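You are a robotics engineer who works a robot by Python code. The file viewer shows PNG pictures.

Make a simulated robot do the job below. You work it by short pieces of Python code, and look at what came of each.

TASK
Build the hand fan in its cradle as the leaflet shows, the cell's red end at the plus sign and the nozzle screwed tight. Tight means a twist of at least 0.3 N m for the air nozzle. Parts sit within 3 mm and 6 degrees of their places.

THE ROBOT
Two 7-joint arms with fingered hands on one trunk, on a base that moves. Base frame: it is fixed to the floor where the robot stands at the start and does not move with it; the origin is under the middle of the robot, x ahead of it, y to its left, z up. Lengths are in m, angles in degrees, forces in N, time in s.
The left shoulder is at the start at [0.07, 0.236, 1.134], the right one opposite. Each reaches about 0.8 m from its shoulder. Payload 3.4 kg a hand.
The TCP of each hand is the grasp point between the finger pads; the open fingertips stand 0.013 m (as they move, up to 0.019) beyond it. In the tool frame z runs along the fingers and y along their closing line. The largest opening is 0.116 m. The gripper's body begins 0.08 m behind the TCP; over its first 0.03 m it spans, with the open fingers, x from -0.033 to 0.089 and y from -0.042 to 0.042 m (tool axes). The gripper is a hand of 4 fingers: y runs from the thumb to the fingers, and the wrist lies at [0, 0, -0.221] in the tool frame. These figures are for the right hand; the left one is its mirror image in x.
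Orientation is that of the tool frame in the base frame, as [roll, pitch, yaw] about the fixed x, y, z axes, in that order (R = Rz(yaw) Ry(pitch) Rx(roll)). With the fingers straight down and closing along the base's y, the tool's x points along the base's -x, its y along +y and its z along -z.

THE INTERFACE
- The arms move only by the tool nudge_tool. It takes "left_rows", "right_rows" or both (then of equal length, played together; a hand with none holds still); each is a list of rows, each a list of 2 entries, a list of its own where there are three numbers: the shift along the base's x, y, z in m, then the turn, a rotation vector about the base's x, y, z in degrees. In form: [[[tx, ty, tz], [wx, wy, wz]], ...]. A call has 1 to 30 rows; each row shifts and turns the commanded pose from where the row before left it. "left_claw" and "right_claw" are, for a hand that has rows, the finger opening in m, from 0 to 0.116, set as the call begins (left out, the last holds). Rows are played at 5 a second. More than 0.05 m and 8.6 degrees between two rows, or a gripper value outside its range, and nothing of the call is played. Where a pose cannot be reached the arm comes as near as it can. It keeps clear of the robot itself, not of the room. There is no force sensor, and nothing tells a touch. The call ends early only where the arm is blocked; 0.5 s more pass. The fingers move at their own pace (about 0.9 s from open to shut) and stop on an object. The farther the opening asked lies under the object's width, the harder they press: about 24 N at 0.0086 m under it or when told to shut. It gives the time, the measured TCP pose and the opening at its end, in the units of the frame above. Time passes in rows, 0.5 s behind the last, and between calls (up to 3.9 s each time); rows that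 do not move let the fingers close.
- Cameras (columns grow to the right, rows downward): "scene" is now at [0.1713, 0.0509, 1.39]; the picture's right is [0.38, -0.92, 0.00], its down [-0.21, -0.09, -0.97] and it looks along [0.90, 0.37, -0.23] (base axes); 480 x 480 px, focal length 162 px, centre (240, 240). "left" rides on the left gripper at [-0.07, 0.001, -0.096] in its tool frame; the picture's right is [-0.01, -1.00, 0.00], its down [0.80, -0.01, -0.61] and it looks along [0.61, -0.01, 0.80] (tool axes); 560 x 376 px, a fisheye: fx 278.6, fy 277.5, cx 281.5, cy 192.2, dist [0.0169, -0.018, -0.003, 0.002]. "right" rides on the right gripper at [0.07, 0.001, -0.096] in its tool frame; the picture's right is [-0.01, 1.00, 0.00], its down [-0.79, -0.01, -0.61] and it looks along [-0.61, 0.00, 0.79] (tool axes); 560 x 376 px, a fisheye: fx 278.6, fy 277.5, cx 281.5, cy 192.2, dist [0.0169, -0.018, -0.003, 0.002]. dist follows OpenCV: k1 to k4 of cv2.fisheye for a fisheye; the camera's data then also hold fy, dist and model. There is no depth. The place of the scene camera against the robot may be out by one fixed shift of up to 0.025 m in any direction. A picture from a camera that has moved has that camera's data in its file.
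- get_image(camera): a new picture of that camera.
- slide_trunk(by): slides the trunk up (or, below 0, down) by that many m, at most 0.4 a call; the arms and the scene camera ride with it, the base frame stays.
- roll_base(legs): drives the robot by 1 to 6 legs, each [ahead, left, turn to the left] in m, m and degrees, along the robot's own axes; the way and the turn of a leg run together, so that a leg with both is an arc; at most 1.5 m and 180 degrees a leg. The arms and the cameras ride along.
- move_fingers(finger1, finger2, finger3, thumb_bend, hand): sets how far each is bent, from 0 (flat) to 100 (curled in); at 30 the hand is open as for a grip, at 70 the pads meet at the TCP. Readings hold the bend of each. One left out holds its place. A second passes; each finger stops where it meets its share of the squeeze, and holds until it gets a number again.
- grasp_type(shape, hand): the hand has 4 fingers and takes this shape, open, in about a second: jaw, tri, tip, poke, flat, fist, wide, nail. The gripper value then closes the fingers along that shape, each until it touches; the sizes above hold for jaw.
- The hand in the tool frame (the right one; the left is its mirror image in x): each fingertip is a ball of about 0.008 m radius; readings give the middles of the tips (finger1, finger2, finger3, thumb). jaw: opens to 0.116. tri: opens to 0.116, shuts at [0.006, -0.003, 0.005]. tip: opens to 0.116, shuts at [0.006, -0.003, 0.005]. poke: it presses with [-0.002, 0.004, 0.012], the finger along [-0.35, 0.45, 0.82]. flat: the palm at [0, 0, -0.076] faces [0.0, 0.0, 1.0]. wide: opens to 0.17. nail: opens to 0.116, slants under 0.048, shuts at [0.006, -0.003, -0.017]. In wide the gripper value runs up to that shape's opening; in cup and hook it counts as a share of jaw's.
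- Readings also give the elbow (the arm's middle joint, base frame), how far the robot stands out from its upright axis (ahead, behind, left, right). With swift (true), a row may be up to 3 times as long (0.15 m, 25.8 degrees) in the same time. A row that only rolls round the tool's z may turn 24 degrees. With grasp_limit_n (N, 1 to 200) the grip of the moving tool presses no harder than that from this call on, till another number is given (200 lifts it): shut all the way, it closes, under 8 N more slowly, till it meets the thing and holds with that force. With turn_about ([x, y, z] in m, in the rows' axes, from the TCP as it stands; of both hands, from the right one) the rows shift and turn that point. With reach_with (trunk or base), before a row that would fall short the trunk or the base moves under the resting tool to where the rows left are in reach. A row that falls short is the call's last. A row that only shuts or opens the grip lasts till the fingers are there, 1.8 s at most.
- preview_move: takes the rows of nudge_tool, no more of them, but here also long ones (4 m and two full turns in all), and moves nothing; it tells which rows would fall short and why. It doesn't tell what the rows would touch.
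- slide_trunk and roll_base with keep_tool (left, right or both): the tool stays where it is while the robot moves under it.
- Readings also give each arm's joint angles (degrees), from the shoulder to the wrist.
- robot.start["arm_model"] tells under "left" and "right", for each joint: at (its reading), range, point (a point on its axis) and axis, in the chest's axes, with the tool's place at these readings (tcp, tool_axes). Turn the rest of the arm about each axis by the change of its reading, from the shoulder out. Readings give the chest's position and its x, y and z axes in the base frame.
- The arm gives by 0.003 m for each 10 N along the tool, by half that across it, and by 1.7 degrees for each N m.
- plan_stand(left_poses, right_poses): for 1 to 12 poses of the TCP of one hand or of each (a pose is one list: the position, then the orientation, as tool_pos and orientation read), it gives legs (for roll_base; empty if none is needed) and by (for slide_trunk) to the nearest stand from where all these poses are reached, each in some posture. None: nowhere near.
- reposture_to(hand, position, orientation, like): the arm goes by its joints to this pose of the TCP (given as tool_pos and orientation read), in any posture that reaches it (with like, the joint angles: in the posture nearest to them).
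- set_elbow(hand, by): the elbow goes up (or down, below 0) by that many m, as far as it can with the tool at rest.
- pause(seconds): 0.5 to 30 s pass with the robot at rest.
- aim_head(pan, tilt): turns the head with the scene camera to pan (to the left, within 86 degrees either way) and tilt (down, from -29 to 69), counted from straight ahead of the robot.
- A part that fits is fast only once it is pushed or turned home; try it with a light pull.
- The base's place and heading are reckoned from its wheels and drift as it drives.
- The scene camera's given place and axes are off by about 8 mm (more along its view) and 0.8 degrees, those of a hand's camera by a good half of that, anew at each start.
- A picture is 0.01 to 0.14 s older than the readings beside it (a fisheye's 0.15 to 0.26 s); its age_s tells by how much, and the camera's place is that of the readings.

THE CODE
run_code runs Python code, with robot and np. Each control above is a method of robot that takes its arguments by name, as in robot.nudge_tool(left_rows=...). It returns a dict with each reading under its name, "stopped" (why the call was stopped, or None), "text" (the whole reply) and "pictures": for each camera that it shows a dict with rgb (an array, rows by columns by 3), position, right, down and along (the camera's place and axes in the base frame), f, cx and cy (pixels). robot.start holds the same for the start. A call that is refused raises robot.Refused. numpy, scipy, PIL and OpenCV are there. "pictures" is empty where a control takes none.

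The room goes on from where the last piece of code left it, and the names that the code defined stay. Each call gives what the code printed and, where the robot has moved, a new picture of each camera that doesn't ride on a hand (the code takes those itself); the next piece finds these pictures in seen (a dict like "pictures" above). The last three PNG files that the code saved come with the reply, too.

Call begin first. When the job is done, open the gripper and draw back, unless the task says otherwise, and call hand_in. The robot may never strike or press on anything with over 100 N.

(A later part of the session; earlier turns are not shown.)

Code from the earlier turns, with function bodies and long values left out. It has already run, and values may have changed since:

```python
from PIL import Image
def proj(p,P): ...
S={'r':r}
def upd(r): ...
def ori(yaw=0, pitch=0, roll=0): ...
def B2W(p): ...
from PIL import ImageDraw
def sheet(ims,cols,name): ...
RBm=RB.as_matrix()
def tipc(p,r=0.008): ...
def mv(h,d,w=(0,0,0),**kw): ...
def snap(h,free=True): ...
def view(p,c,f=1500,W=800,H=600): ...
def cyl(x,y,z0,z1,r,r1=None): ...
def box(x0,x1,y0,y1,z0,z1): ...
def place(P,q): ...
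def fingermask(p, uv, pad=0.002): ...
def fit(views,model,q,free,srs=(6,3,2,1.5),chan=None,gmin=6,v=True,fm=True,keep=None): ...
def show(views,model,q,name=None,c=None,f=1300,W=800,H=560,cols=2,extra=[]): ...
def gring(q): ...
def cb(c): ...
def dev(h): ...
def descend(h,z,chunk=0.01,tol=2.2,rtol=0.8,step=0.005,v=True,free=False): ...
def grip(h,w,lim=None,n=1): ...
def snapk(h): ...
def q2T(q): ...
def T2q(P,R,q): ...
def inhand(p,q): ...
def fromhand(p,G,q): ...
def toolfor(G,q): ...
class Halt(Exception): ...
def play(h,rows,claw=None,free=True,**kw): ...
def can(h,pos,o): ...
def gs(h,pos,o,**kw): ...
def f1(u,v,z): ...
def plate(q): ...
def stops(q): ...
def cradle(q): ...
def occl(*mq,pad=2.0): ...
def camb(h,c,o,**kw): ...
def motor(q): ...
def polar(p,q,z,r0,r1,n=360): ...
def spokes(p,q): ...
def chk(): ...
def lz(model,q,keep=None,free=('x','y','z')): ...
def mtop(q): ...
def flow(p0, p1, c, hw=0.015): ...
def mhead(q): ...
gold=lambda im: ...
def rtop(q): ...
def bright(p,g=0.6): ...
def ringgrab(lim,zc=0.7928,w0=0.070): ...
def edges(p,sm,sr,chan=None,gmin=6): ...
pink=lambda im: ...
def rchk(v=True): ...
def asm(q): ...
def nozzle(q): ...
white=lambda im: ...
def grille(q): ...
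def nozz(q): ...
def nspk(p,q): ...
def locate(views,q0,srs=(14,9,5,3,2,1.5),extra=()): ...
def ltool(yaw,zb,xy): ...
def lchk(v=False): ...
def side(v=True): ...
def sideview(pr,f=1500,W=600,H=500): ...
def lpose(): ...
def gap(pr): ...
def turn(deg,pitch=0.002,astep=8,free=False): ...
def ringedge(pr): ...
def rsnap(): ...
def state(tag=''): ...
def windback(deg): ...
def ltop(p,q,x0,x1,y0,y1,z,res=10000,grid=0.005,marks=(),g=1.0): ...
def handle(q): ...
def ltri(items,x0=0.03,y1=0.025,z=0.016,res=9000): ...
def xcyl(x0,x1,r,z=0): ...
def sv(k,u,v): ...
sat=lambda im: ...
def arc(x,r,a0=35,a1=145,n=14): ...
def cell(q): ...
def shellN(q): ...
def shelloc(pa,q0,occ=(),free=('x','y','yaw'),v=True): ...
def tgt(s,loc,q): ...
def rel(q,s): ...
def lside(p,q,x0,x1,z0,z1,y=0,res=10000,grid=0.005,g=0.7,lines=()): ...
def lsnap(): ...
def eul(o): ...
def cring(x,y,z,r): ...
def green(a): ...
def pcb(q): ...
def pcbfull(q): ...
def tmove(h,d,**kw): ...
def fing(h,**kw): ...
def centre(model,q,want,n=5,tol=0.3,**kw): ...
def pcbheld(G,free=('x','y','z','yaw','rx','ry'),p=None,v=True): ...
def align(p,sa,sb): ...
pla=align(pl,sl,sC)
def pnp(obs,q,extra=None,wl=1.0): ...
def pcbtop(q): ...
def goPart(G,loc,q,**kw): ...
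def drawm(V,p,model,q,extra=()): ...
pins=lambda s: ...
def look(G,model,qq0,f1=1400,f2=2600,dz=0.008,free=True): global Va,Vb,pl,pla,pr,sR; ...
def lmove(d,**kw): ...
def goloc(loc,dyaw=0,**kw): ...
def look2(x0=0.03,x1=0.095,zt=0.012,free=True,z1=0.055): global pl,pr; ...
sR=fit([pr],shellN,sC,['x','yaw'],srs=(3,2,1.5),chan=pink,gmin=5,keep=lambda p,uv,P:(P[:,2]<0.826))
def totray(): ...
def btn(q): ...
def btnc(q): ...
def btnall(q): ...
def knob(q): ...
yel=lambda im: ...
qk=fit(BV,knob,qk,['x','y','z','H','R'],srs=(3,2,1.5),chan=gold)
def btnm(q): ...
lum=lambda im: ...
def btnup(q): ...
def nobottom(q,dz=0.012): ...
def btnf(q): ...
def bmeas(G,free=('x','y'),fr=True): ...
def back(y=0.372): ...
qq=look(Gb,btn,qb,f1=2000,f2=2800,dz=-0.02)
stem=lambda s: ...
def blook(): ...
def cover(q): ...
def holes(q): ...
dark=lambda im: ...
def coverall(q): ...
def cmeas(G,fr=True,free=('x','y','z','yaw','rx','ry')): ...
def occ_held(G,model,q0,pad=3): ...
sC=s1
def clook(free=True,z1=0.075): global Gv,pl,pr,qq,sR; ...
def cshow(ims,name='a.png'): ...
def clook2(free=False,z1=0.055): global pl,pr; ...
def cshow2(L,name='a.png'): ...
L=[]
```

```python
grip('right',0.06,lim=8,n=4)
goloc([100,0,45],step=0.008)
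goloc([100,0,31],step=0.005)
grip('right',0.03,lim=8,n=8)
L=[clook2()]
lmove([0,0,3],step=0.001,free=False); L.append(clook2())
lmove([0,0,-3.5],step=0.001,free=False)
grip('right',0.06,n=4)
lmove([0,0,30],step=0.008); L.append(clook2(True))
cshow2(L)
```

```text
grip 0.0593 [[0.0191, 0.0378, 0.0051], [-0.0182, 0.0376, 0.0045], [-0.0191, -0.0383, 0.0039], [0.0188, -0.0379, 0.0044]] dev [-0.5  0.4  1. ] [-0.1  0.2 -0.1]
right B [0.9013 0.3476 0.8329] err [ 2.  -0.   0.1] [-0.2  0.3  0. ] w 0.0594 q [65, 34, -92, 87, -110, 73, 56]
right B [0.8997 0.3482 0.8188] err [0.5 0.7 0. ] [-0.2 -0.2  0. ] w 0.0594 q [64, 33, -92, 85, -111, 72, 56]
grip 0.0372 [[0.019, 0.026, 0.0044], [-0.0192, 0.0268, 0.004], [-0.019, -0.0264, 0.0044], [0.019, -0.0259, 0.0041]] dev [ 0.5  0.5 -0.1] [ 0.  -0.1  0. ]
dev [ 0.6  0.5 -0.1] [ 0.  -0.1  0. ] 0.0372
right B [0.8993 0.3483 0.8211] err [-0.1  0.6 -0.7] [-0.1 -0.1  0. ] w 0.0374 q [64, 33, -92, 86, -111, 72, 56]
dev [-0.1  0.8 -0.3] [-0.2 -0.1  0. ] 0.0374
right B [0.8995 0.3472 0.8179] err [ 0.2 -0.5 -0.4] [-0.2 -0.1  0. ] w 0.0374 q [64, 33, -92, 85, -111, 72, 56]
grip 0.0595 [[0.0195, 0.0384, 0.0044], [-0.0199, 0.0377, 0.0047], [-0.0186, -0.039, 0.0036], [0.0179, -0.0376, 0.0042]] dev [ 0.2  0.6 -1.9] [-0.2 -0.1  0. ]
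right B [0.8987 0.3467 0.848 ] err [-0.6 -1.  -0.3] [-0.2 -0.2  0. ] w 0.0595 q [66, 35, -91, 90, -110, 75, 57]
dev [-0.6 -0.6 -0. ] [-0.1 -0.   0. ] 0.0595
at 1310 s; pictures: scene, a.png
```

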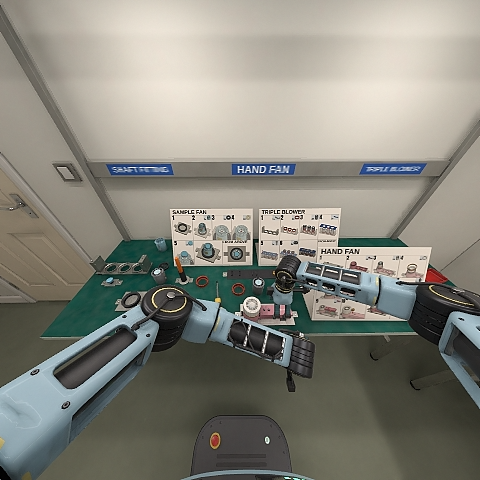

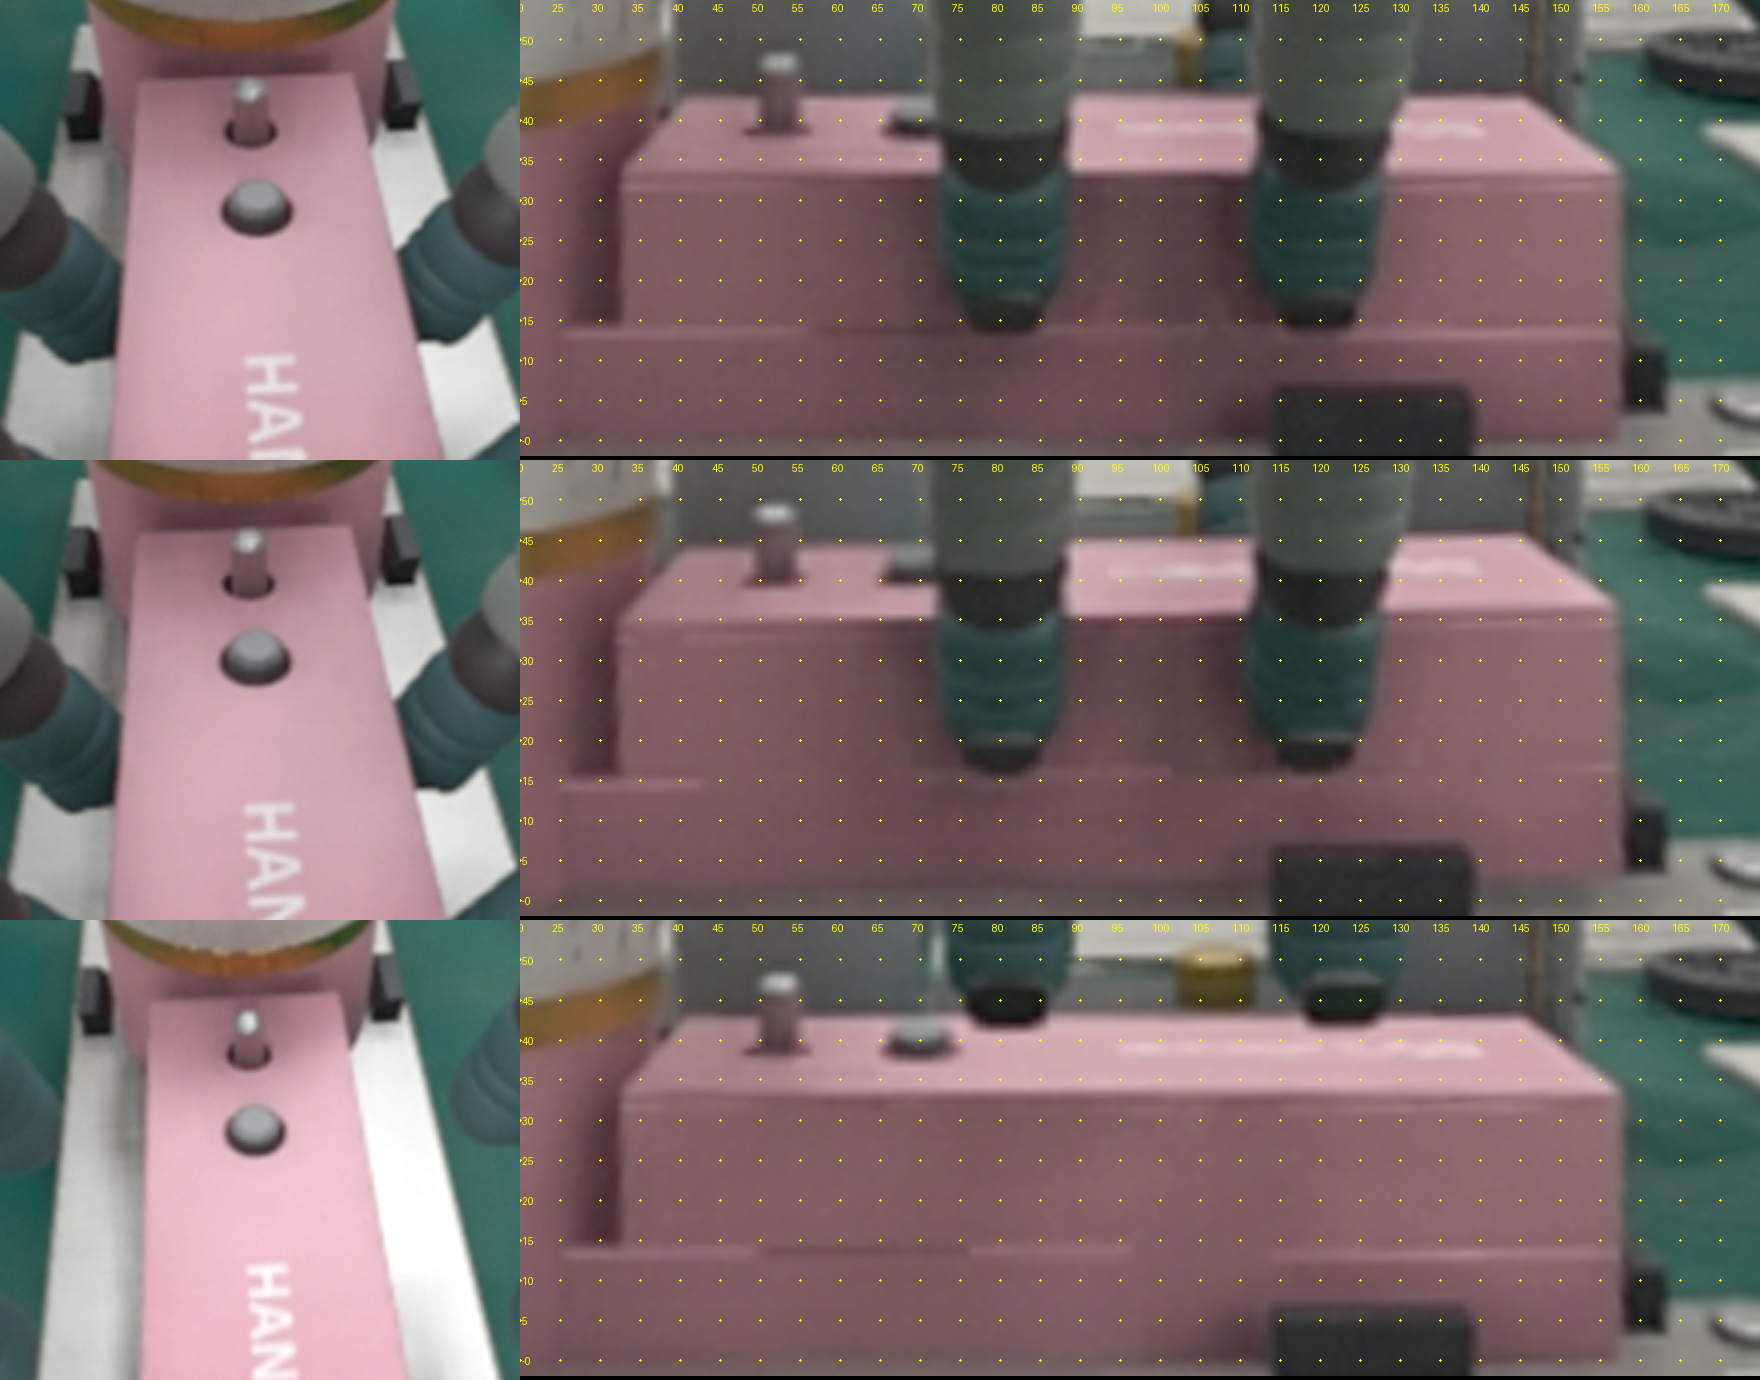

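```python
goloc([110,0,100],step=0.015)
totray()
gs('right',[1.107,0.37,0.86],ori(93.3,0,0),claw=0.044); KV=[snap('right')]
gs('right',[1.107,0.365,0.835],ori(93.3,0,0)); KV.append(snap('right'))
gs('right',[1.108,0.31,0.83],ori(93.3,0,0)); KV.append(snap('right'))
gs('right',[1.108,0.28,0.83],ori(93.3,0,0)); KV.append(snap('right'))
def yel(im): return (im[...,0]-im[...,2])/(im[...,0]+im[...,2]+20)*150+np.clip(im[...,0]-150,0,100)*0.5
q1=dict(qk)
for pp in KV: q1=fit([pp],knob,qk,['x','y'],srs=(10,6,3,2,1.5),chan=yel)
q1=fit(KV,knob,q1,['x','y','z','R','H'],srs=(3,2,1.5),chan=yel)
sheet(show([bright(p,.7) for p in KV],knob,q1,f=1800,W=420,H=450),4,'a.png')
```

```text
right B [0.9    0.3386 0.8866] err [ 0.   1.  -1.2] [ 0.3 -0.1 -0.1] w 0.0595 q [70, 39, -90, 94, -106, 78, 57]
right B [0.9005 0.3612 0.9513] err [0.5 1.2 1.3] [-0.1  0.3 -0. ] w 0.0507 q [75, 36, -86, 97, -101, 86, 60]
base [0.5602 0.5109 0.    ] 10.8 stands [0.539, 0.263, 0.403, 0.443]
right B [1.1066 0.3708 0.8593] err [-0.4  0.8 -0.7] [0.1 0.2 0.2] w 0.0441 q [68, 30, -88, 71, -104, 75, 42]
right B [1.1072 0.3654 0.8341] err [ 0.2  0.4 -0.9] [0.1 0.1 0.2] w 0.0441 q [66, 29, -89, 68, -105, 72, 41]
right B [1.1084 0.3091 0.8302] err [ 0.4 -0.9  0.2] [-0.2  0.1 -0.2] w 0.0441 q [65, 36, -88, 69, -104, 71, 36]
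right B [1.1089 0.28   0.8286] err [ 0.9  0.  -1.4] [-0.3  0.1 -0.3] w 0.0441 q [65, 39, -88, 69, -103, 70, 32]
fit n 50 med|e| 0.48 x=1.1073(0.12) y=0.3288(0.12)
fit n 50 med|e| 0.39 x=1.1067(0.08) y=0.3293(0.09)
fit n 56 med|e| 0.64 x=1.1076(0.12) y=0.3292(0.11)
fit n 56 med|e| 0.5 x=1.1074(0.13) y=0.3297(0.14)
fit n 208 med|e| 0.41 x=1.1070(0.05) y=0.3286(0.09) z=0.7988(0.20) R=0.0106(0.05) H=0.0118(0.29)
at 1325 s; pictures: scene, a.png
```

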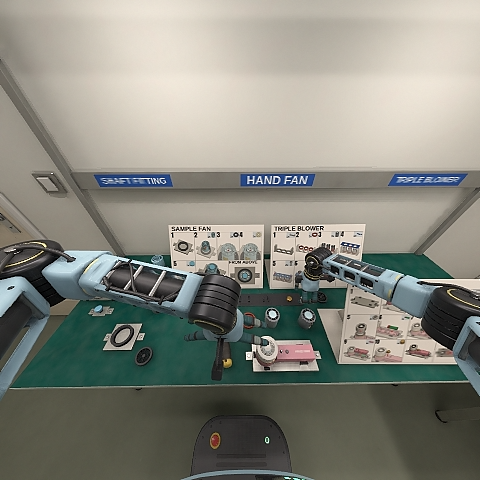

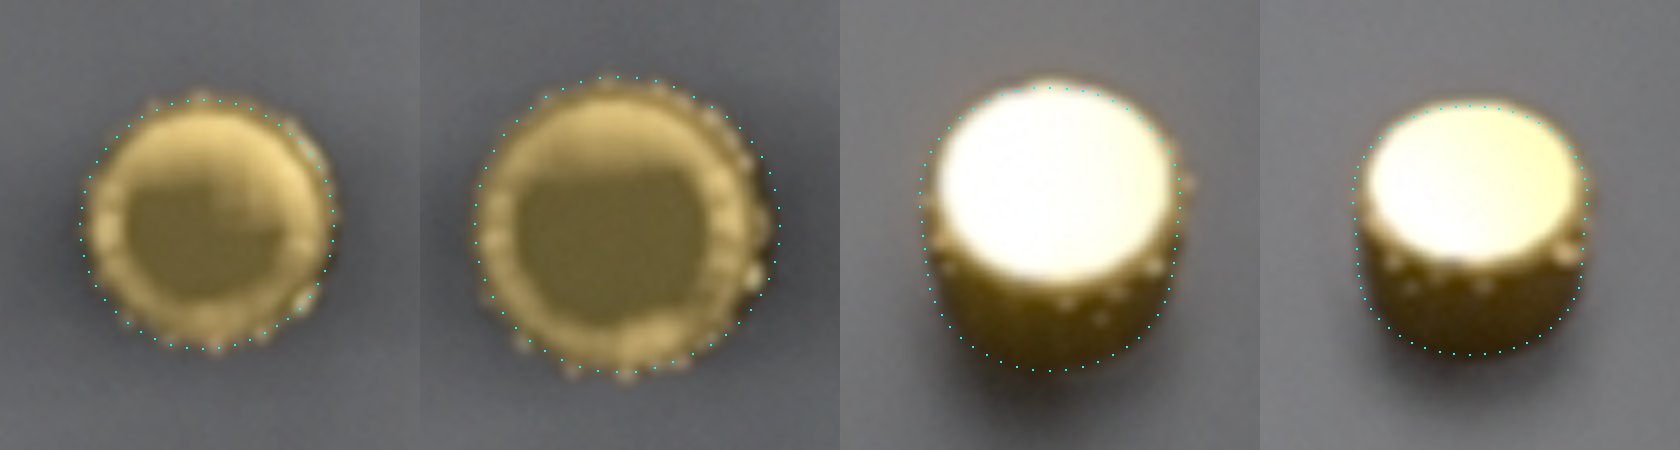

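```python
qk.update(x=1.107,y=0.3287,z=0.7985,R=0.0106,H=0.0122)
t=place(np.array([[0.0187,0,-0.005+0.0047]]),qk)[0]; print(t)
gs('right',t+[0,0,0.03],ori(93.6,0,0),step=0.015)
gs('right',t+[0,0,0.005],ori(93.6,0,0),step=0.008)
descend('right',t[2],chunk=0.003,step=0.003)
r=upd(robot.nudge_tool(right_rows=[[[0,0,0],[0,0,0]]],right_claw=0.044,grasp_limit_n=8))
for i in range(6):
    p=snap('right'); q3=fit([p],knob,qk,['x','y'],srs=(3,2,1.5),chan=yel,v=False,fm=False)
    g=inhand(p,q3)[0]*1000; e=g[:2]-[-18.7,0.4]; print(g.round(2),q3['y'],S['r']['right_bend'])
    if abs(e[0])<0.45 and abs(e[1])<0.9: break
    tmove('right',[e[0]*0.8,e[1]*0.8,0],v=False)
Gk=inhand(p,q3)
show([bright(p,.7)],knob,q3,'a.png',f=1600,W=1000,H=500,cols=1,extra=[c@RBm for c in tipc(p)])
```

```text
[1.1081 0.31   0.7982]
right B [1.108  0.3108 0.8277] err [-0.1  0.7 -0.5] [ 0.2 -0.3 -0.1] w 0.0441 q [65, 36, -88, 69, -104, 70, 35]
right B [1.1081 0.3102 0.8051] err [-0.1  0.1  1.9] [ 0.3 -0.2 -0.1] w 0.0441 q [63, 34, -89, 65, -105, 67, 34]
  z 0.8006 dev [ 1.2  0.1 -0.9] [ 0.2 -0.1  0. ] w 0.0441
  z 0.7982 dev [ 0.6 -0.7 -0.8] [ 0.2 -0.1 -0.1] w 0.0441
[-18.12   0.89  -0.52] 0.327966120046589 [55.0, 55.0, 55.0, 55.0]
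[-18.08   0.01  -1.06] 0.3283839886666899 [55.0, 55.0, 55.0, 55.0]
[-18.62   0.07  -0.53] 0.3282868332644217 [55.0, 55.0, 55.0, 55.0]
at 1331 s; pictures: scene, a.png
```

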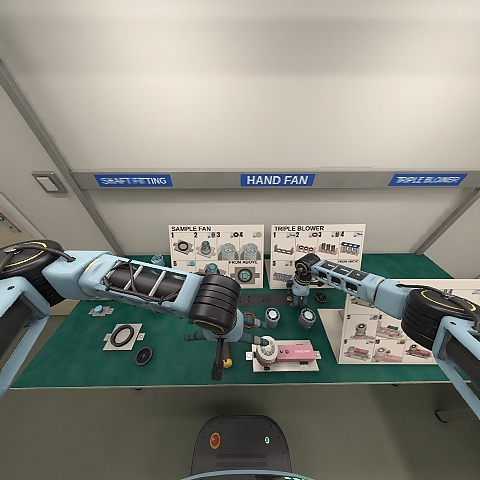

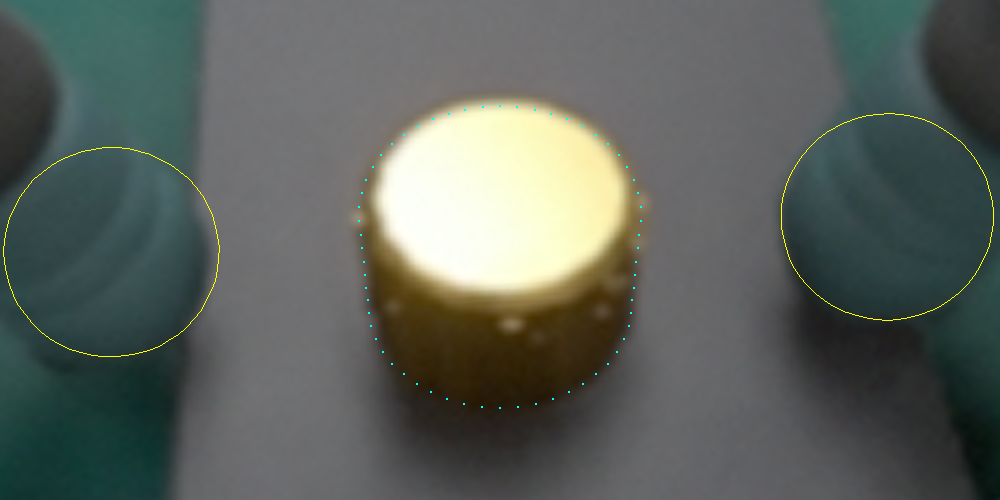

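```python
mv('right',[0,0,0.7])
fing('right',finger2=60,finger3=60)
upd(robot.pause(seconds=0.5))
p=snap('right'); q3=fit([p],knob,qk,['x','y'],srs=(3,2,1.5),chan=yel,v=False,fm=False); Gk=inhand(p,q3); print(Gk[0]*1000)
ims=show([bright(p,.7)],knob,q3,f=1600,W=600,H=450)
def kmeas(G,free=('x','y'),fr=True):
    p=snap('right',fr); q=fromhand(p,G,qk); q=fit([p],knob,q,list(free),srs=(2,1.5,1),chan=yel,v=False,fm=False,keep=lambda p_,uv,P:~fingermask(p_,uv,pad=0.0003)); G2=inhand(p,q)
    print('t',S['r']['time_s'],(G2[0]*1000).round(2),S['r']['right_bend'],np.array(S['r']['right_fingertips'])[1:3].tolist()); return p,q,G2
if abs(Gk[0][0]*1000+18.7)<0.9:
    fing('right',finger2=68,finger3=68); upd(robot.pause(seconds=0.5))
    p,q,G1=kmeas(Gk); ims+=show([bright(p,.7)],knob,fromhand(p,Gk,qk),f=1600,W=600,H=450)
    mv('right',[0,0,4],step=0.002)
    p,q,G1=kmeas(Gk); ims+=show([bright(p,.7)],knob,fromhand(p,Gk,qk),f=1600,W=600,H=450)
    upd(robot.pause(seconds=4.0))
    p,q,G1=kmeas(Gk); ims+=show([bright(p,.7)],knob,fromhand(p,Gk,qk),f=1600,W=600,H=450)
sheet(ims,2,'a.png')
```

```text
right B [1.1077 0.3099 0.7986] err [-0.2  0.6  0.1] [ 0. -0. -0.] w 0.0441 q [62, 33, -89, 64, -105, 67, 33]
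bend [55.0, 59.0, 59.0, 55.0] w 0.0445 [[0.0187, 0.0303, 0.0047], [-0.0188, 0.0235, 0.0043], [-0.0195, -0.0246, 0.004], [0.018, -0.0299, 0.0046]] None
[-19.1374   0.1244  -0.1869]
bend [55.0, 61.0, 65.0, 55.0] w 0.0445 [[0.0187, 0.0303, 0.0047], [-0.0186, 0.0204, 0.0056], [-0.0185, -0.0157, 0.005], [0.018, -0.0299, 0.0046]] None
t 1335.5 [-19.     3.8   -0.19] [55.0, 61.0, 67.0, 55.0] [[-0.019, 0.0206, 0.0056], [-0.0185, -0.0126, 0.0053]]
right B [1.1085 0.309  0.8034] err [ 0.6 -0.4  0.9] [-0.4  0.2  0.1] w 0.0445 q [63, 34, -89, 65, -105, 67, 34]
t 1337.3 [-18.91   0.16  -0.19] [55.0, 59.0, 68.0, 55.0] [[-0.019, 0.0236, 0.0062], [-0.0189, -0.0111, 0.0044]]
t 1341.8 [-18.34   0.    -0.19] [55.0, 59.0, 68.0, 55.0] [[-0.019, 0.0236, 0.0062], [-0.0189, -0.0111, 0.0044]]
at 1342 s; pictures: scene, a.png
```

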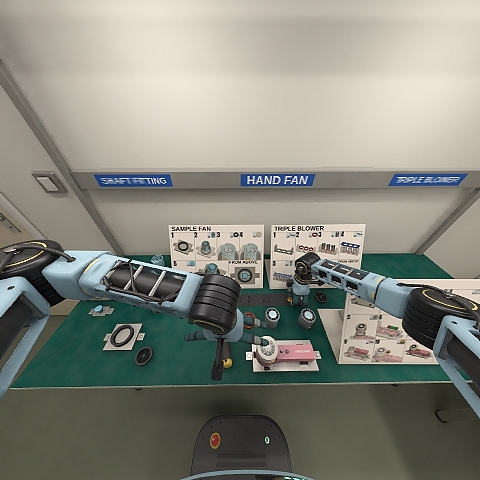

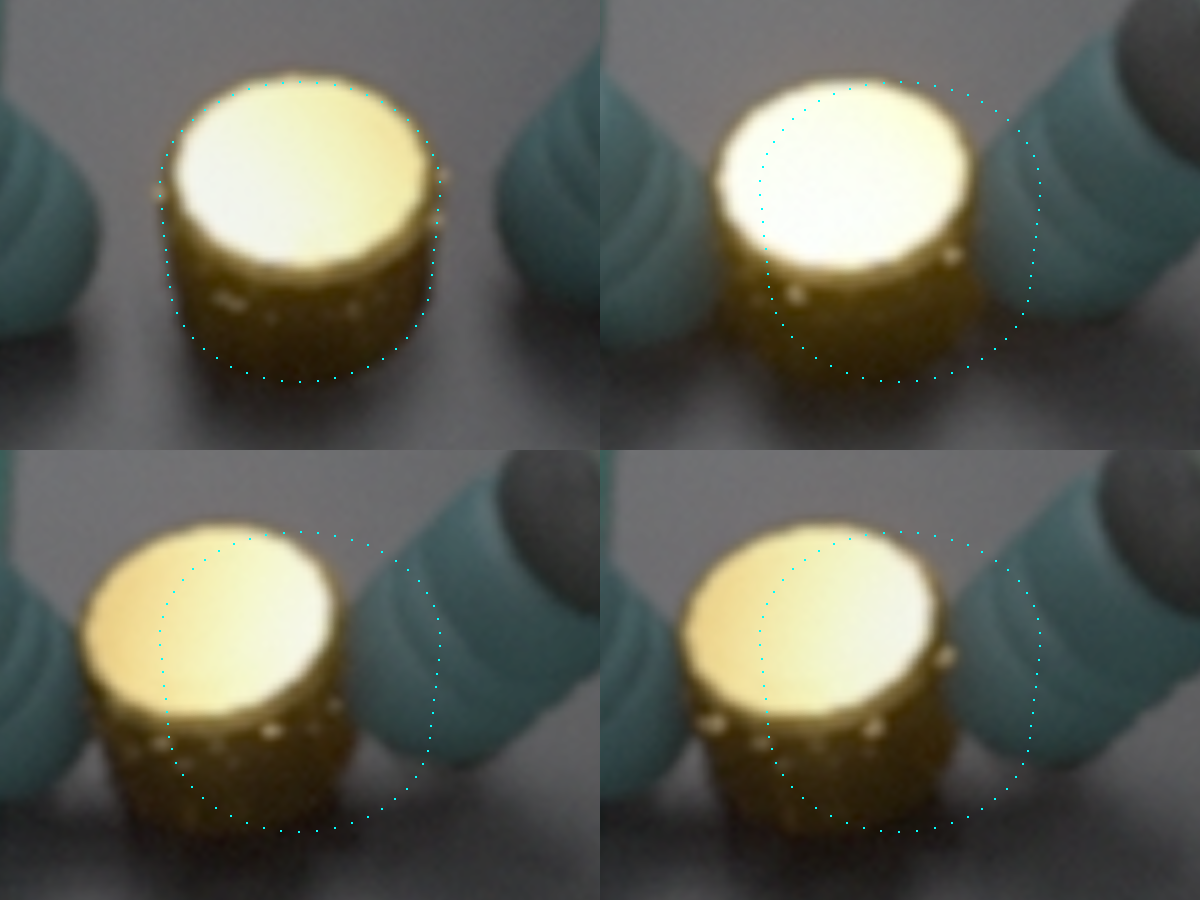

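```python
mv('right',[0,0,-2],step=0.002)
ims=[]
fing('right',finger2=64,finger3=66); upd(robot.pause(seconds=0.5))
p=snap('right'); print(S['r']['right_bend']); ims+=show([bright(p,.7)],knob,fromhand(p,Gk,qk),f=1600,W=600,H=450)
fing('right',finger2=64,finger3=64); upd(robot.pause(seconds=0.5))
p=snap('right'); print(S['r']['right_bend']); ims+=show([bright(p,.7)],knob,fromhand(p,Gk,qk),f=1600,W=600,H=450)
sheet(ims,2,'a.png')
```

```text
right B [1.1076 0.3089 0.8004] err [-0.4 -0.4 -0.2] [-0.2  0.1  0. ] w 0.0445 q [63, 34, -89, 65, -105, 67, 34]
bend [55.0, 63.0, 64.0, 55.0] w 0.0445 [[0.0187, 0.0303, 0.0047], [-0.0187, 0.0181, 0.0049], [-0.0195, -0.0178, 0.005], [0.018, -0.0299, 0.0046]] None
[55.0, 63.0, 64.0, 55.0]
bend [55.0, 64.0, 64.0, 55.0] w 0.0445 [[0.0187, 0.0303, 0.0047], [-0.0185, 0.0174, 0.0041], [-0.0195, -0.0178, 0.005], [0.018, -0.0299, 0.0046]] None
[55.0, 64.0, 64.0, 55.0]
at 1347 s; pictures: scene, a.png
```

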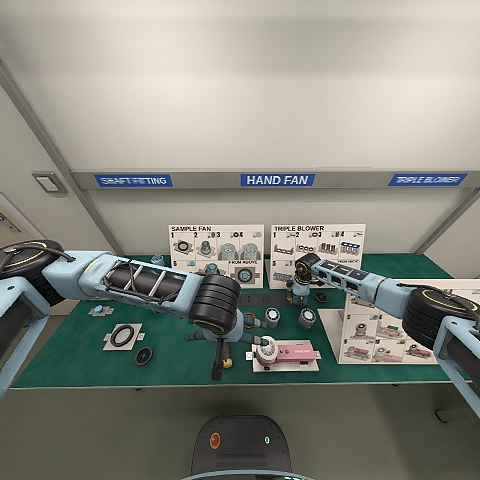

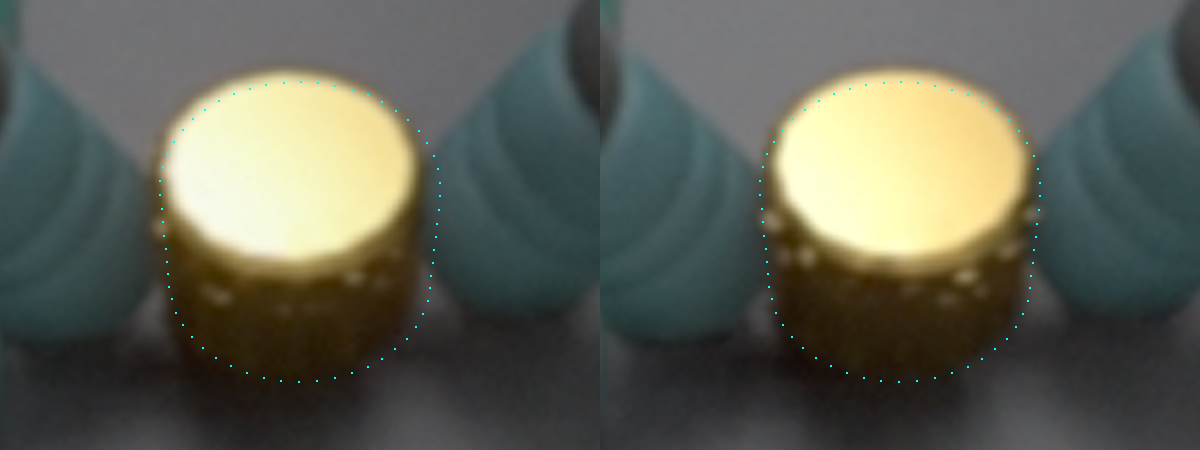

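```python
mv('right',[0,0,-2.2],step=0.002)
fing('right',finger2=60,finger3=60)
for i in range(6):
    p=snap('right'); q3=fit([p],knob,qk,['x','y'],srs=(3,2,1.5),chan=yel,v=False,fm=False)
    g=inhand(p,q3)[0]*1000; e=g[:2]-[-18.5,0.2]; print(g.round(2),q3['y'],S['r']['right_bend'])
    if abs(e[0])<0.45 and abs(e[1])<0.8: break
    tmove('right',[e[0]*0.8,e[1]*0.8,0],v=False)
Gk=inhand(p,q3); ims=show([bright(p,.7)],knob,q3,f=1600,W=600,H=450)
fing('right',finger2=63,finger3=63)
fing('right',finger2=64.3,finger3=64.3); upd(robot.pause(seconds=0.5))
p,q,G1=kmeas(Gk); ims+=show([bright(p,.7)],knob,fromhand(p,Gk,qk),f=1600,W=600,H=450)
mv('right',[0,0,4],step=0.002)
p,q,G1=kmeas(Gk); ims+=show([bright(p,.7)],knob,fromhand(p,Gk,qk),f=1600,W=600,H=450)
upd(robot.pause(seconds=4.0))
p,q,G1=kmeas(Gk); ims+=show([bright(p,.7)],knob,fromhand(p,Gk,qk),f=1600,W=600,H=450)
sheet(ims,2,'a.png')
```

```text
right B [1.1076 0.309  0.798 ] err [-0.3 -0.3 -0.4] [-0.1  0.   0. ] w 0.0445 q [62, 33, -89, 64, -105, 67, 33]
bend [55.0, 60.0, 60.0, 55.0] w 0.0445 [[0.0187, 0.0303, 0.0047], [-0.019, 0.0225, 0.0055], [-0.0194, -0.0219, 0.005], [0.018, -0.0299, 0.0046]] None
[-19.59   0.37  -0.28] 0.3288027284714825 [55.0, 60.0, 60.0, 55.0]
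[-18.36   0.72  -0.72] 0.32876606787147744 [55.0, 60.0, 60.0, 55.0]
bend [55.0, 63.0, 63.0, 55.0] w 0.0445 [[0.0187, 0.0303, 0.0047], [-0.0189, 0.0182, 0.0034], [-0.019, -0.0174, 0.0047], [0.018, -0.0299, 0.0046]] None
bend [55.0, 64.0, 64.0, 55.0] w 0.0445 [[0.0187, 0.0303, 0.0047], [-0.0193, 0.0166, 0.0055], [-0.0192, -0.0174, 0.0049], [0.018, -0.0299, 0.0046]] None
t 1353.1 [-19.39   0.82  -0.72] [55.0, 63.0, 64.0, 55.0] [[-0.0182, 0.0182, 0.0038], [-0.0187, -0.0171, 0.0037]]
right B [1.1086 0.3089 0.8024] err [ 0.9 -1.2  0.1] [-0.  -0.1  0. ] w 0.0445 q [63, 33, -89, 65, -105, 68, 34]
t 1354.4 [-19.45   0.95  -0.72] [55.0, 63.0, 64.0, 55.0] [[-0.0182, 0.0182, 0.0038], [-0.0187, -0.0171, 0.0037]]
t 1358.9 [-19.53   0.89  -0.72] [55.0, 63.0, 64.0, 55.0] [[-0.0182, 0.0182, 0.0038], [-0.0187, -0.0171, 0.0037]]
at 1359 s; pictures: scene, a.png
```

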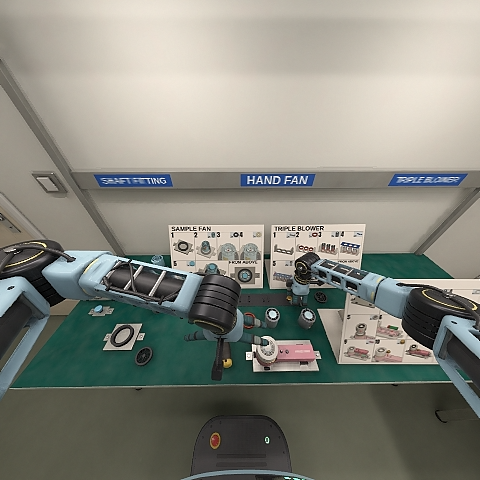

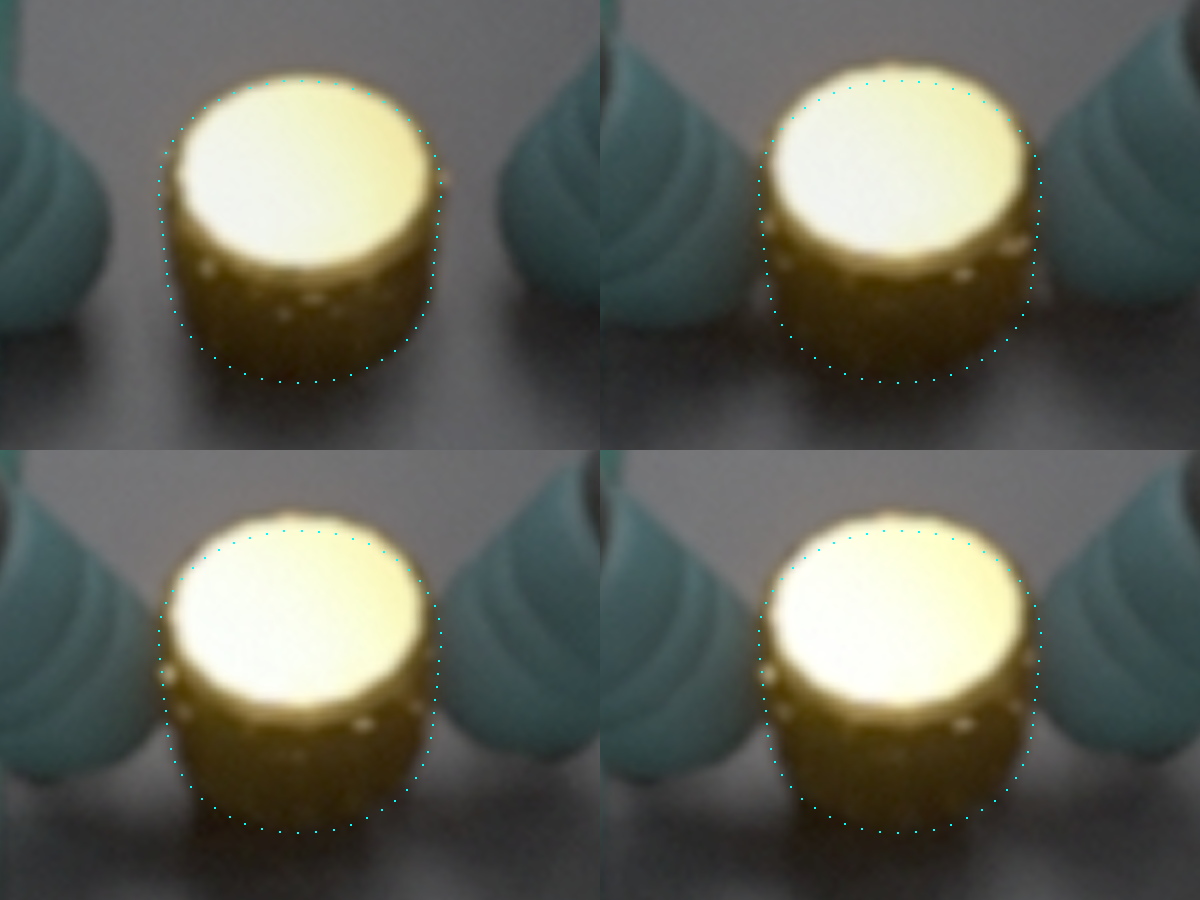

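```python
Gk=(np.array([-0.0186,0.0009,-0.0018]),Gk[1])
mv('right',[0,0,30],step=0.01)
gs('right',[1.10,0.32,0.90],ori(93.8,0,0),step=0.015)
gs('right',[0.90,0.345,0.90],ori(93.8,0,0),step=0.015)
p,q,G1=kmeas(Gk)
back(0.39)
gs('left',[0.778,0.425,0.812],ori(-191,-22,0),step=0.015)
gs('right',[0.90,0.335,0.875],ori(93.8,0,0),step=0.015)
pr,q,G1=kmeas(Gk); PL0=snap('left'); pl=PL0
def fanN(q): return [cyl(0,0,0,0.0755,q['R']),box(0.02,q['L'],-q['w'],q['w'],0,0.0135),box(0.0337,q['L']+0.0003,-0.0202,0.0202,0.0135,0.0335)],[]
s1=fit([pr],fanN,sC,['x','y','yaw'],srs=(12,8,5,3,2,1.5),chan=pink,gmin=5,keep=lambda p,uv,P:occl((knob,q),pad=3)(p,uv,P)&(P[:,2]<0.826))
sC=s1
sl=fit([pl],fanN,dict(s1,z=s1['z']-0.0012,x=s1['x']+0.002),['x','y','z'],srs=(5,3,2,1.5),chan=pink,gmin=4,keep=lambda p,uv,P:(P[:,2]<0.824))
sheet(show([pr],fanN,s1,f=500,W=500,H=700)+show([pl],fanN,sl,f=700,W=900,H=700),2,'b.png')
```

```text
right B [1.1084 0.3094 0.8336] err [ 0.5 -0.5  1.3] [-0. -0.  0.] w 0.0445 q [65, 36, -88, 70, -104, 71, 36]
right B [1.101  0.32   0.8992] err [ 1.   0.  -0.8] [-0.1  0.2  0.2] w 0.0445 q [71, 40, -86, 80, -102, 79, 40]
right B [0.8989 0.3459 0.9007] err [-1.1  0.9  0.7] [-0.1  0.1  0.2] w 0.0445 q [64, 60, -91, 130, -115, 80, 72]
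t 1365.2 [-18.82   0.68  -1.8 ] [55.0, 63.0, 64.0, 55.0] [[-0.0182, 0.0182, 0.0038], [-0.0187, -0.0171, 0.0037]]
None
[0.8986 0.3467 0.9015] [0.741  0.5217 1.0007] [0.4207 0.4578 0.    ]
left B [0.7878 0.3894 0.8141] err [-0.2 -0.6  2.1] [0.1 0.  0.2] w 0.1701 q [65, -4, -113, 88, 42, -75, 18]
left B [0.7783 0.4253 0.8113] err [ 0.3  0.3 -0.7] [-0.4 -0.  -0.2] w 0.1701 q [70, 5, -118, 100, 38, -68, 10]
right B [0.8997 0.3342 0.8752] err [-0.3 -0.8  0.2] [ 0.  -0.2 -0.1] w 0.0445 q [66, 39, -88, 93, -109, 78, 56]
t 1375.9 [-19.22   1.25  -1.8 ] [55.0, 63.0, 64.0, 55.0] [[-0.0182, 0.0182, 0.0038], [-0.0187, -0.0171, 0.0037]]
fit n 123 med|e| 0.18 x=0.8903(0.18) y=0.4503(0.08) yaw=-85.8033(0.09)
fit n 102 med|e| 0.24 x=0.8927(0.34) y=0.4481(0.15) z=0.7877(0.13)
at 1376 s; pictures: scene, b.png
```

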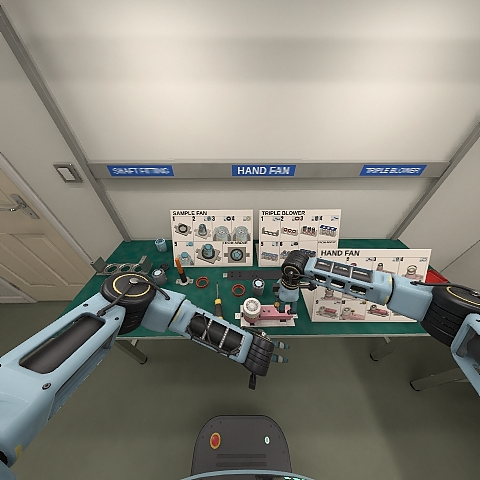

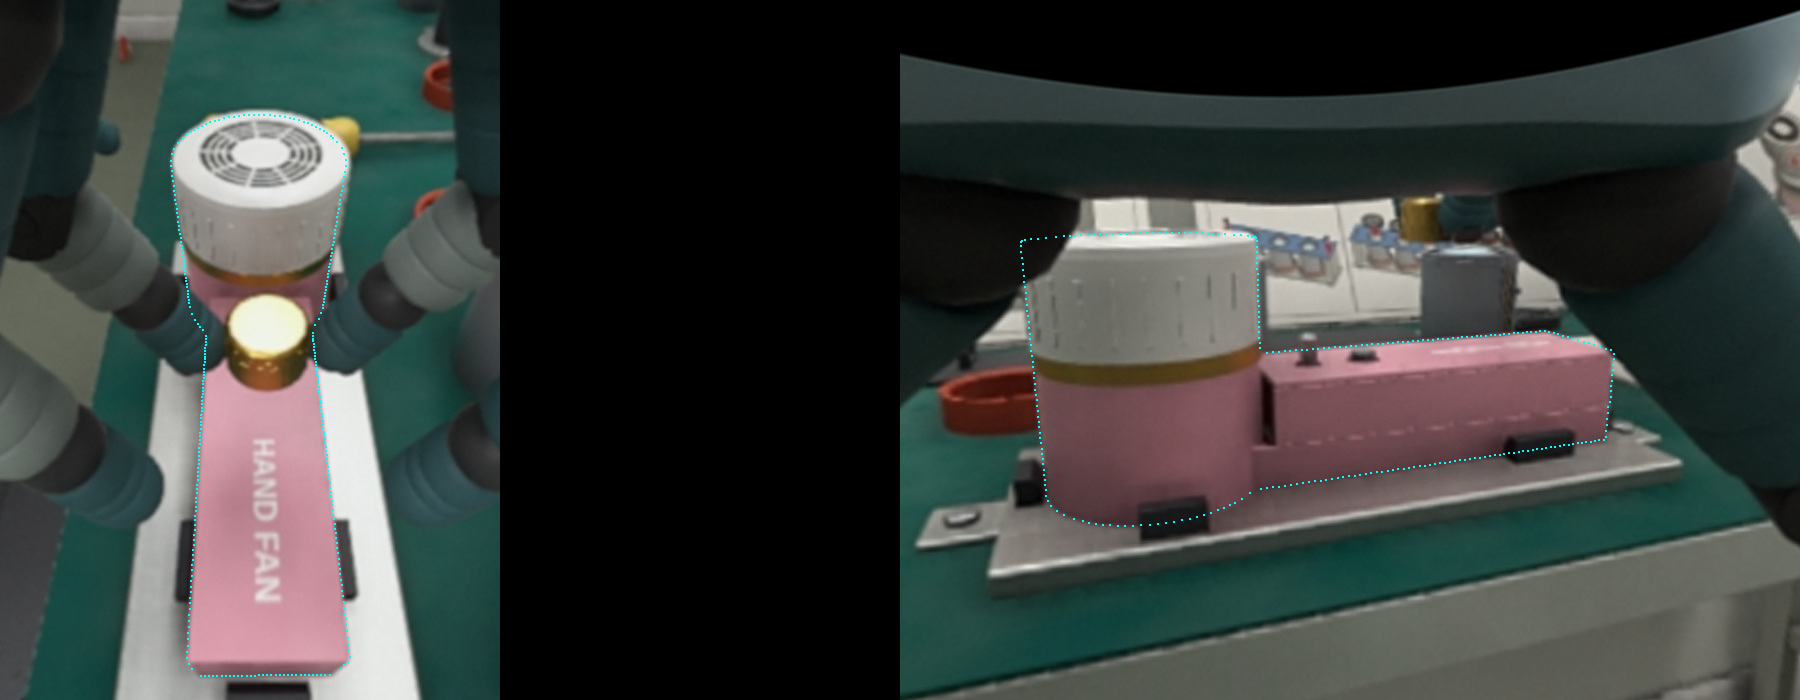

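```python
goPart(Gk,[51,0,76],qk,step=0.01)
def klook(free=True,zc=0.048):
    global pr,pl,pla,sR,qq
    pr=snap('right',free); pl=lsnap(); qq=fromhand(pr,Gk,qk)
    sR=fit([pr],fanN,sC,['x','yaw'],srs=(3,2,1.5),chan=pink,gmin=5,keep=lambda p,uv,P:occl((knob,qq),pad=3)(p,uv,P)&(P[:,2]<0.826))
    pla=align(pl,sl,sR); print('by G',rel(qq,sR),'dev',*[x.round(1) for x in dev('right')])
    c=place(np.array([[0.0507,0,zc]]),sR)[0]
    Va=view(bright(pr,0.8),c,f=1700,W=600,H=600)
    V=view(bright(pla,0.65),c,f=3600,W=700,H=600); k=3600/np.linalg.norm(B2W(c)-pla['position'])/1000
    im=Image.fromarray(V['rgb']); d=ImageDraw.Draw(im)
    for x in (350-10.3*k,350,350+10.3*k):
        for y in range(0,600,8): d.point((x,y),fill='cyan')
    for z in range(30,70,5):
        U=proj(V,B2W(place(np.array([[0.0507,0,z/1000]]),sR)[0])); d.text((5,U[1]-5),str(z),fill='yellow'); d.line([(25,U[1]),(45,U[1])],fill='yellow')
    print('px/mm',round(k,2))
    return [drawm(Va,pr,knob,qq,[place(np.array([[0.0507,0,0.0335],[0.0507,0,0.0426]]),sR)]),im]
ims=klook()
goPart(Gk,[51,0,62],qk,step=0.005)
ims+=klook()
sheet(ims,2,'a.png')
```

```text
right B [0.8959 0.3808 0.8622] err [-0.5 -0.1  0.2] [0.1 0.2 0.1] w 0.0445 q [65, 30, -89, 89, -111, 78, 59]
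fit n 120 med|e| 0.29 x=0.8902(0.11) yaw=-85.6251(0.06)
by G (array([51. , -0.4, 76.3]), np.float64(-0.07)) dev [-0.9 -1.1 -0.4] [0.  0.  0.1]
px/mm 15.58
right B [0.8973 0.3823 0.8481] err [0.9 1.4 0.1] [0.1 0.2 0.1] w 0.0445 q [64, 29, -89, 86, -111, 76, 58]
fit n 125 med|e| 0.36 x=0.8897(0.11) yaw=-85.4965(0.06)
by G (array([50.2,  1.2, 62.3]), np.float64(-0.2)) dev [0.7 0.9 0.2] [0.  0.  0.1]
px/mm 15.58
at 1381 s; pictures: scene, a.png
```

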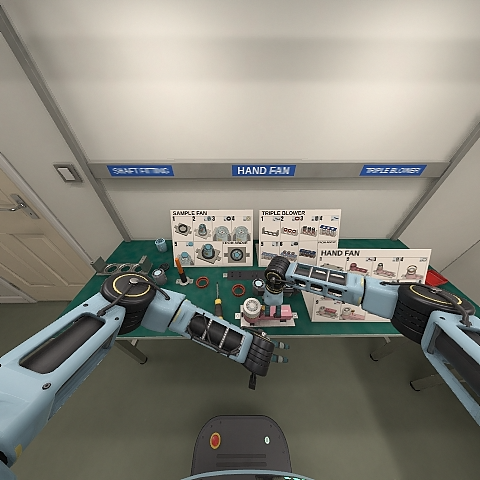

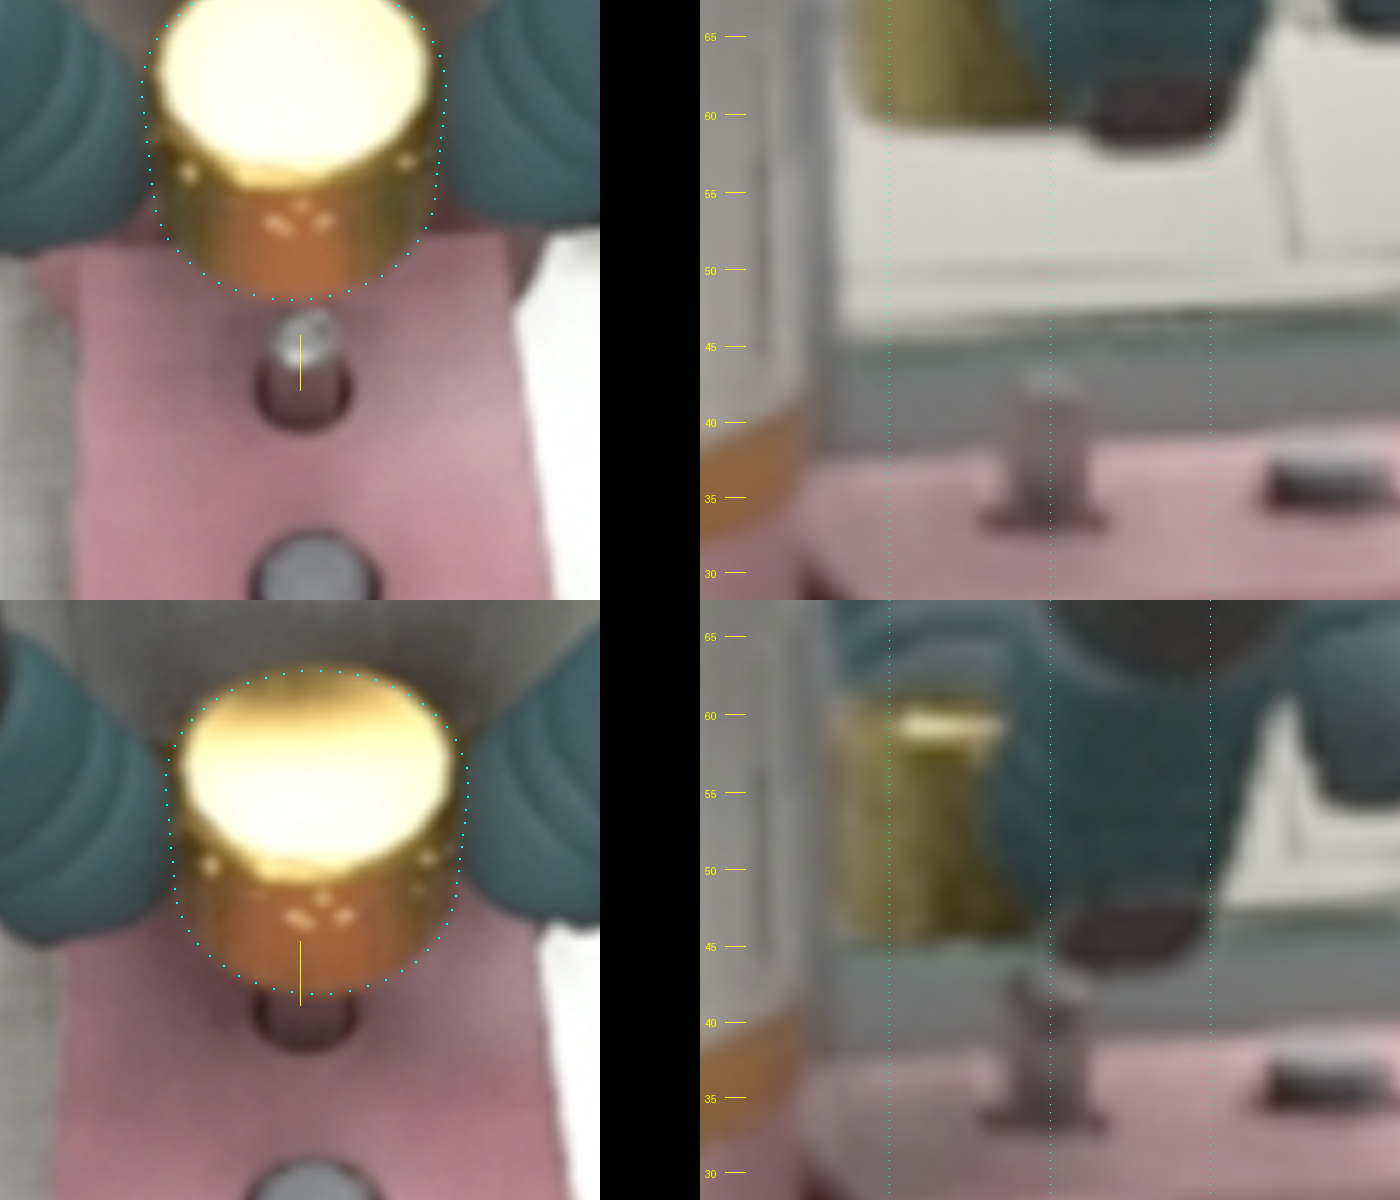

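```python
Gk=(np.array([-0.0209,0.0009,0.0004]),Gk[1])
lmove([3.0,-0.9,-1],step=0.002,free=False)
sheet(klook(False),2,'a.png')
```

```text
right B [0.8963 0.3772 0.8478] err [ 0.4 -1.   0.8] [0.  0.  0.1] w 0.0445 q [64, 30, -89, 87, -111, 76, 58]
fit n 129 med|e| 0.26 x=0.8899(0.10) yaw=-85.5231(0.05)
by G (array([51.8,  0. , 59.3]), np.float64(-0.18)) dev [ 0.5 -1.1  0.7] [0.  0.  0.1]
px/mm 15.58
at 1383 s; pictures: scene, a.png
```

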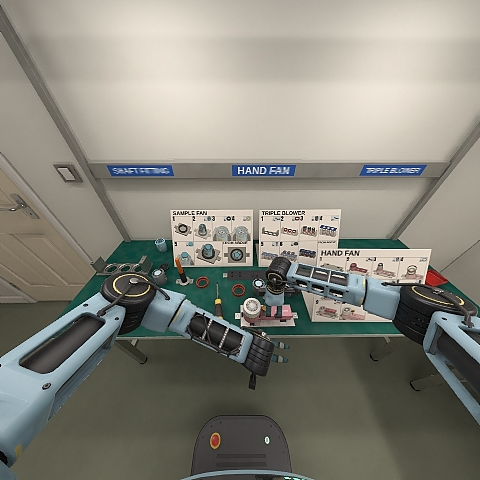

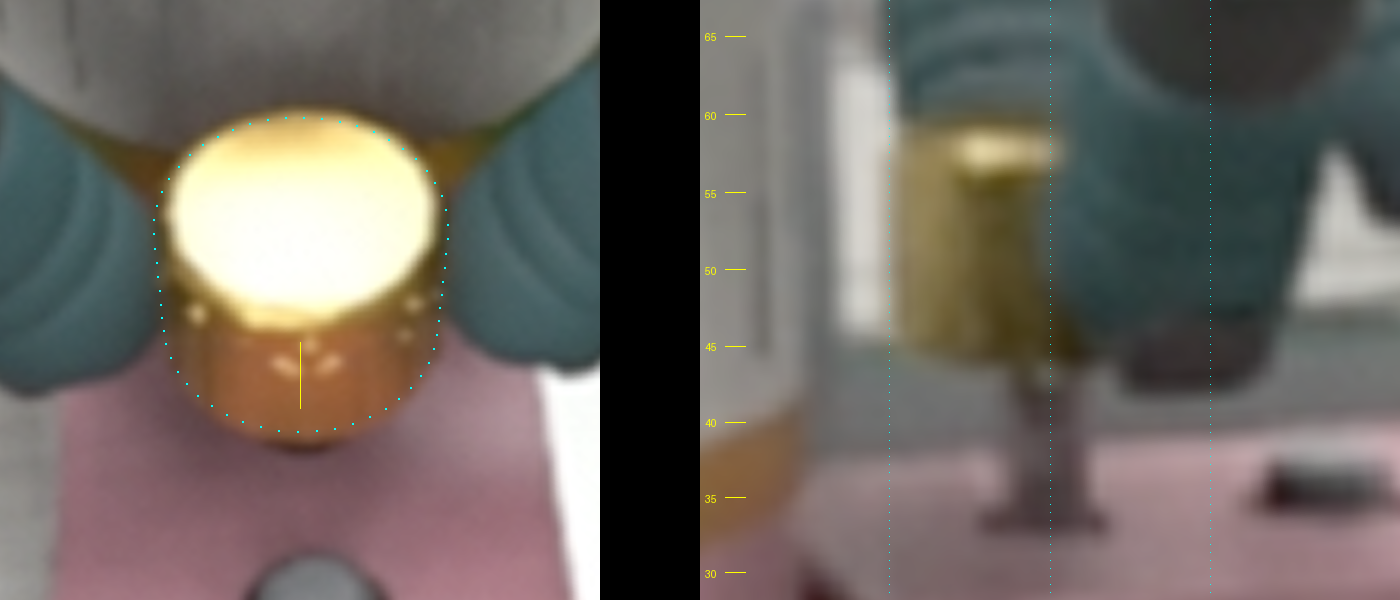

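```python
lmove([-0.3,0.1,-3],step=0.0012,free=False)
ims=klook(False)
sheet(ims,2,'a.png')
```

```text
right B [0.8967 0.3774 0.844 ] err [ 0.7 -1.1 -0. ] [0.  0.  0.1] w 0.0445 q [64, 30, -89, 86, -112, 76, 58]
fit n 130 med|e| 0.28 x=0.8897(0.10) yaw=-85.4688(0.05)
by G (array([52. ,  0.2, 55.8]), np.float64(-0.23)) dev [ 0.7 -1.2 -0. ] [0.  0.  0.1]
px/mm 15.58
at 1385 s; pictures: scene, a.png
```

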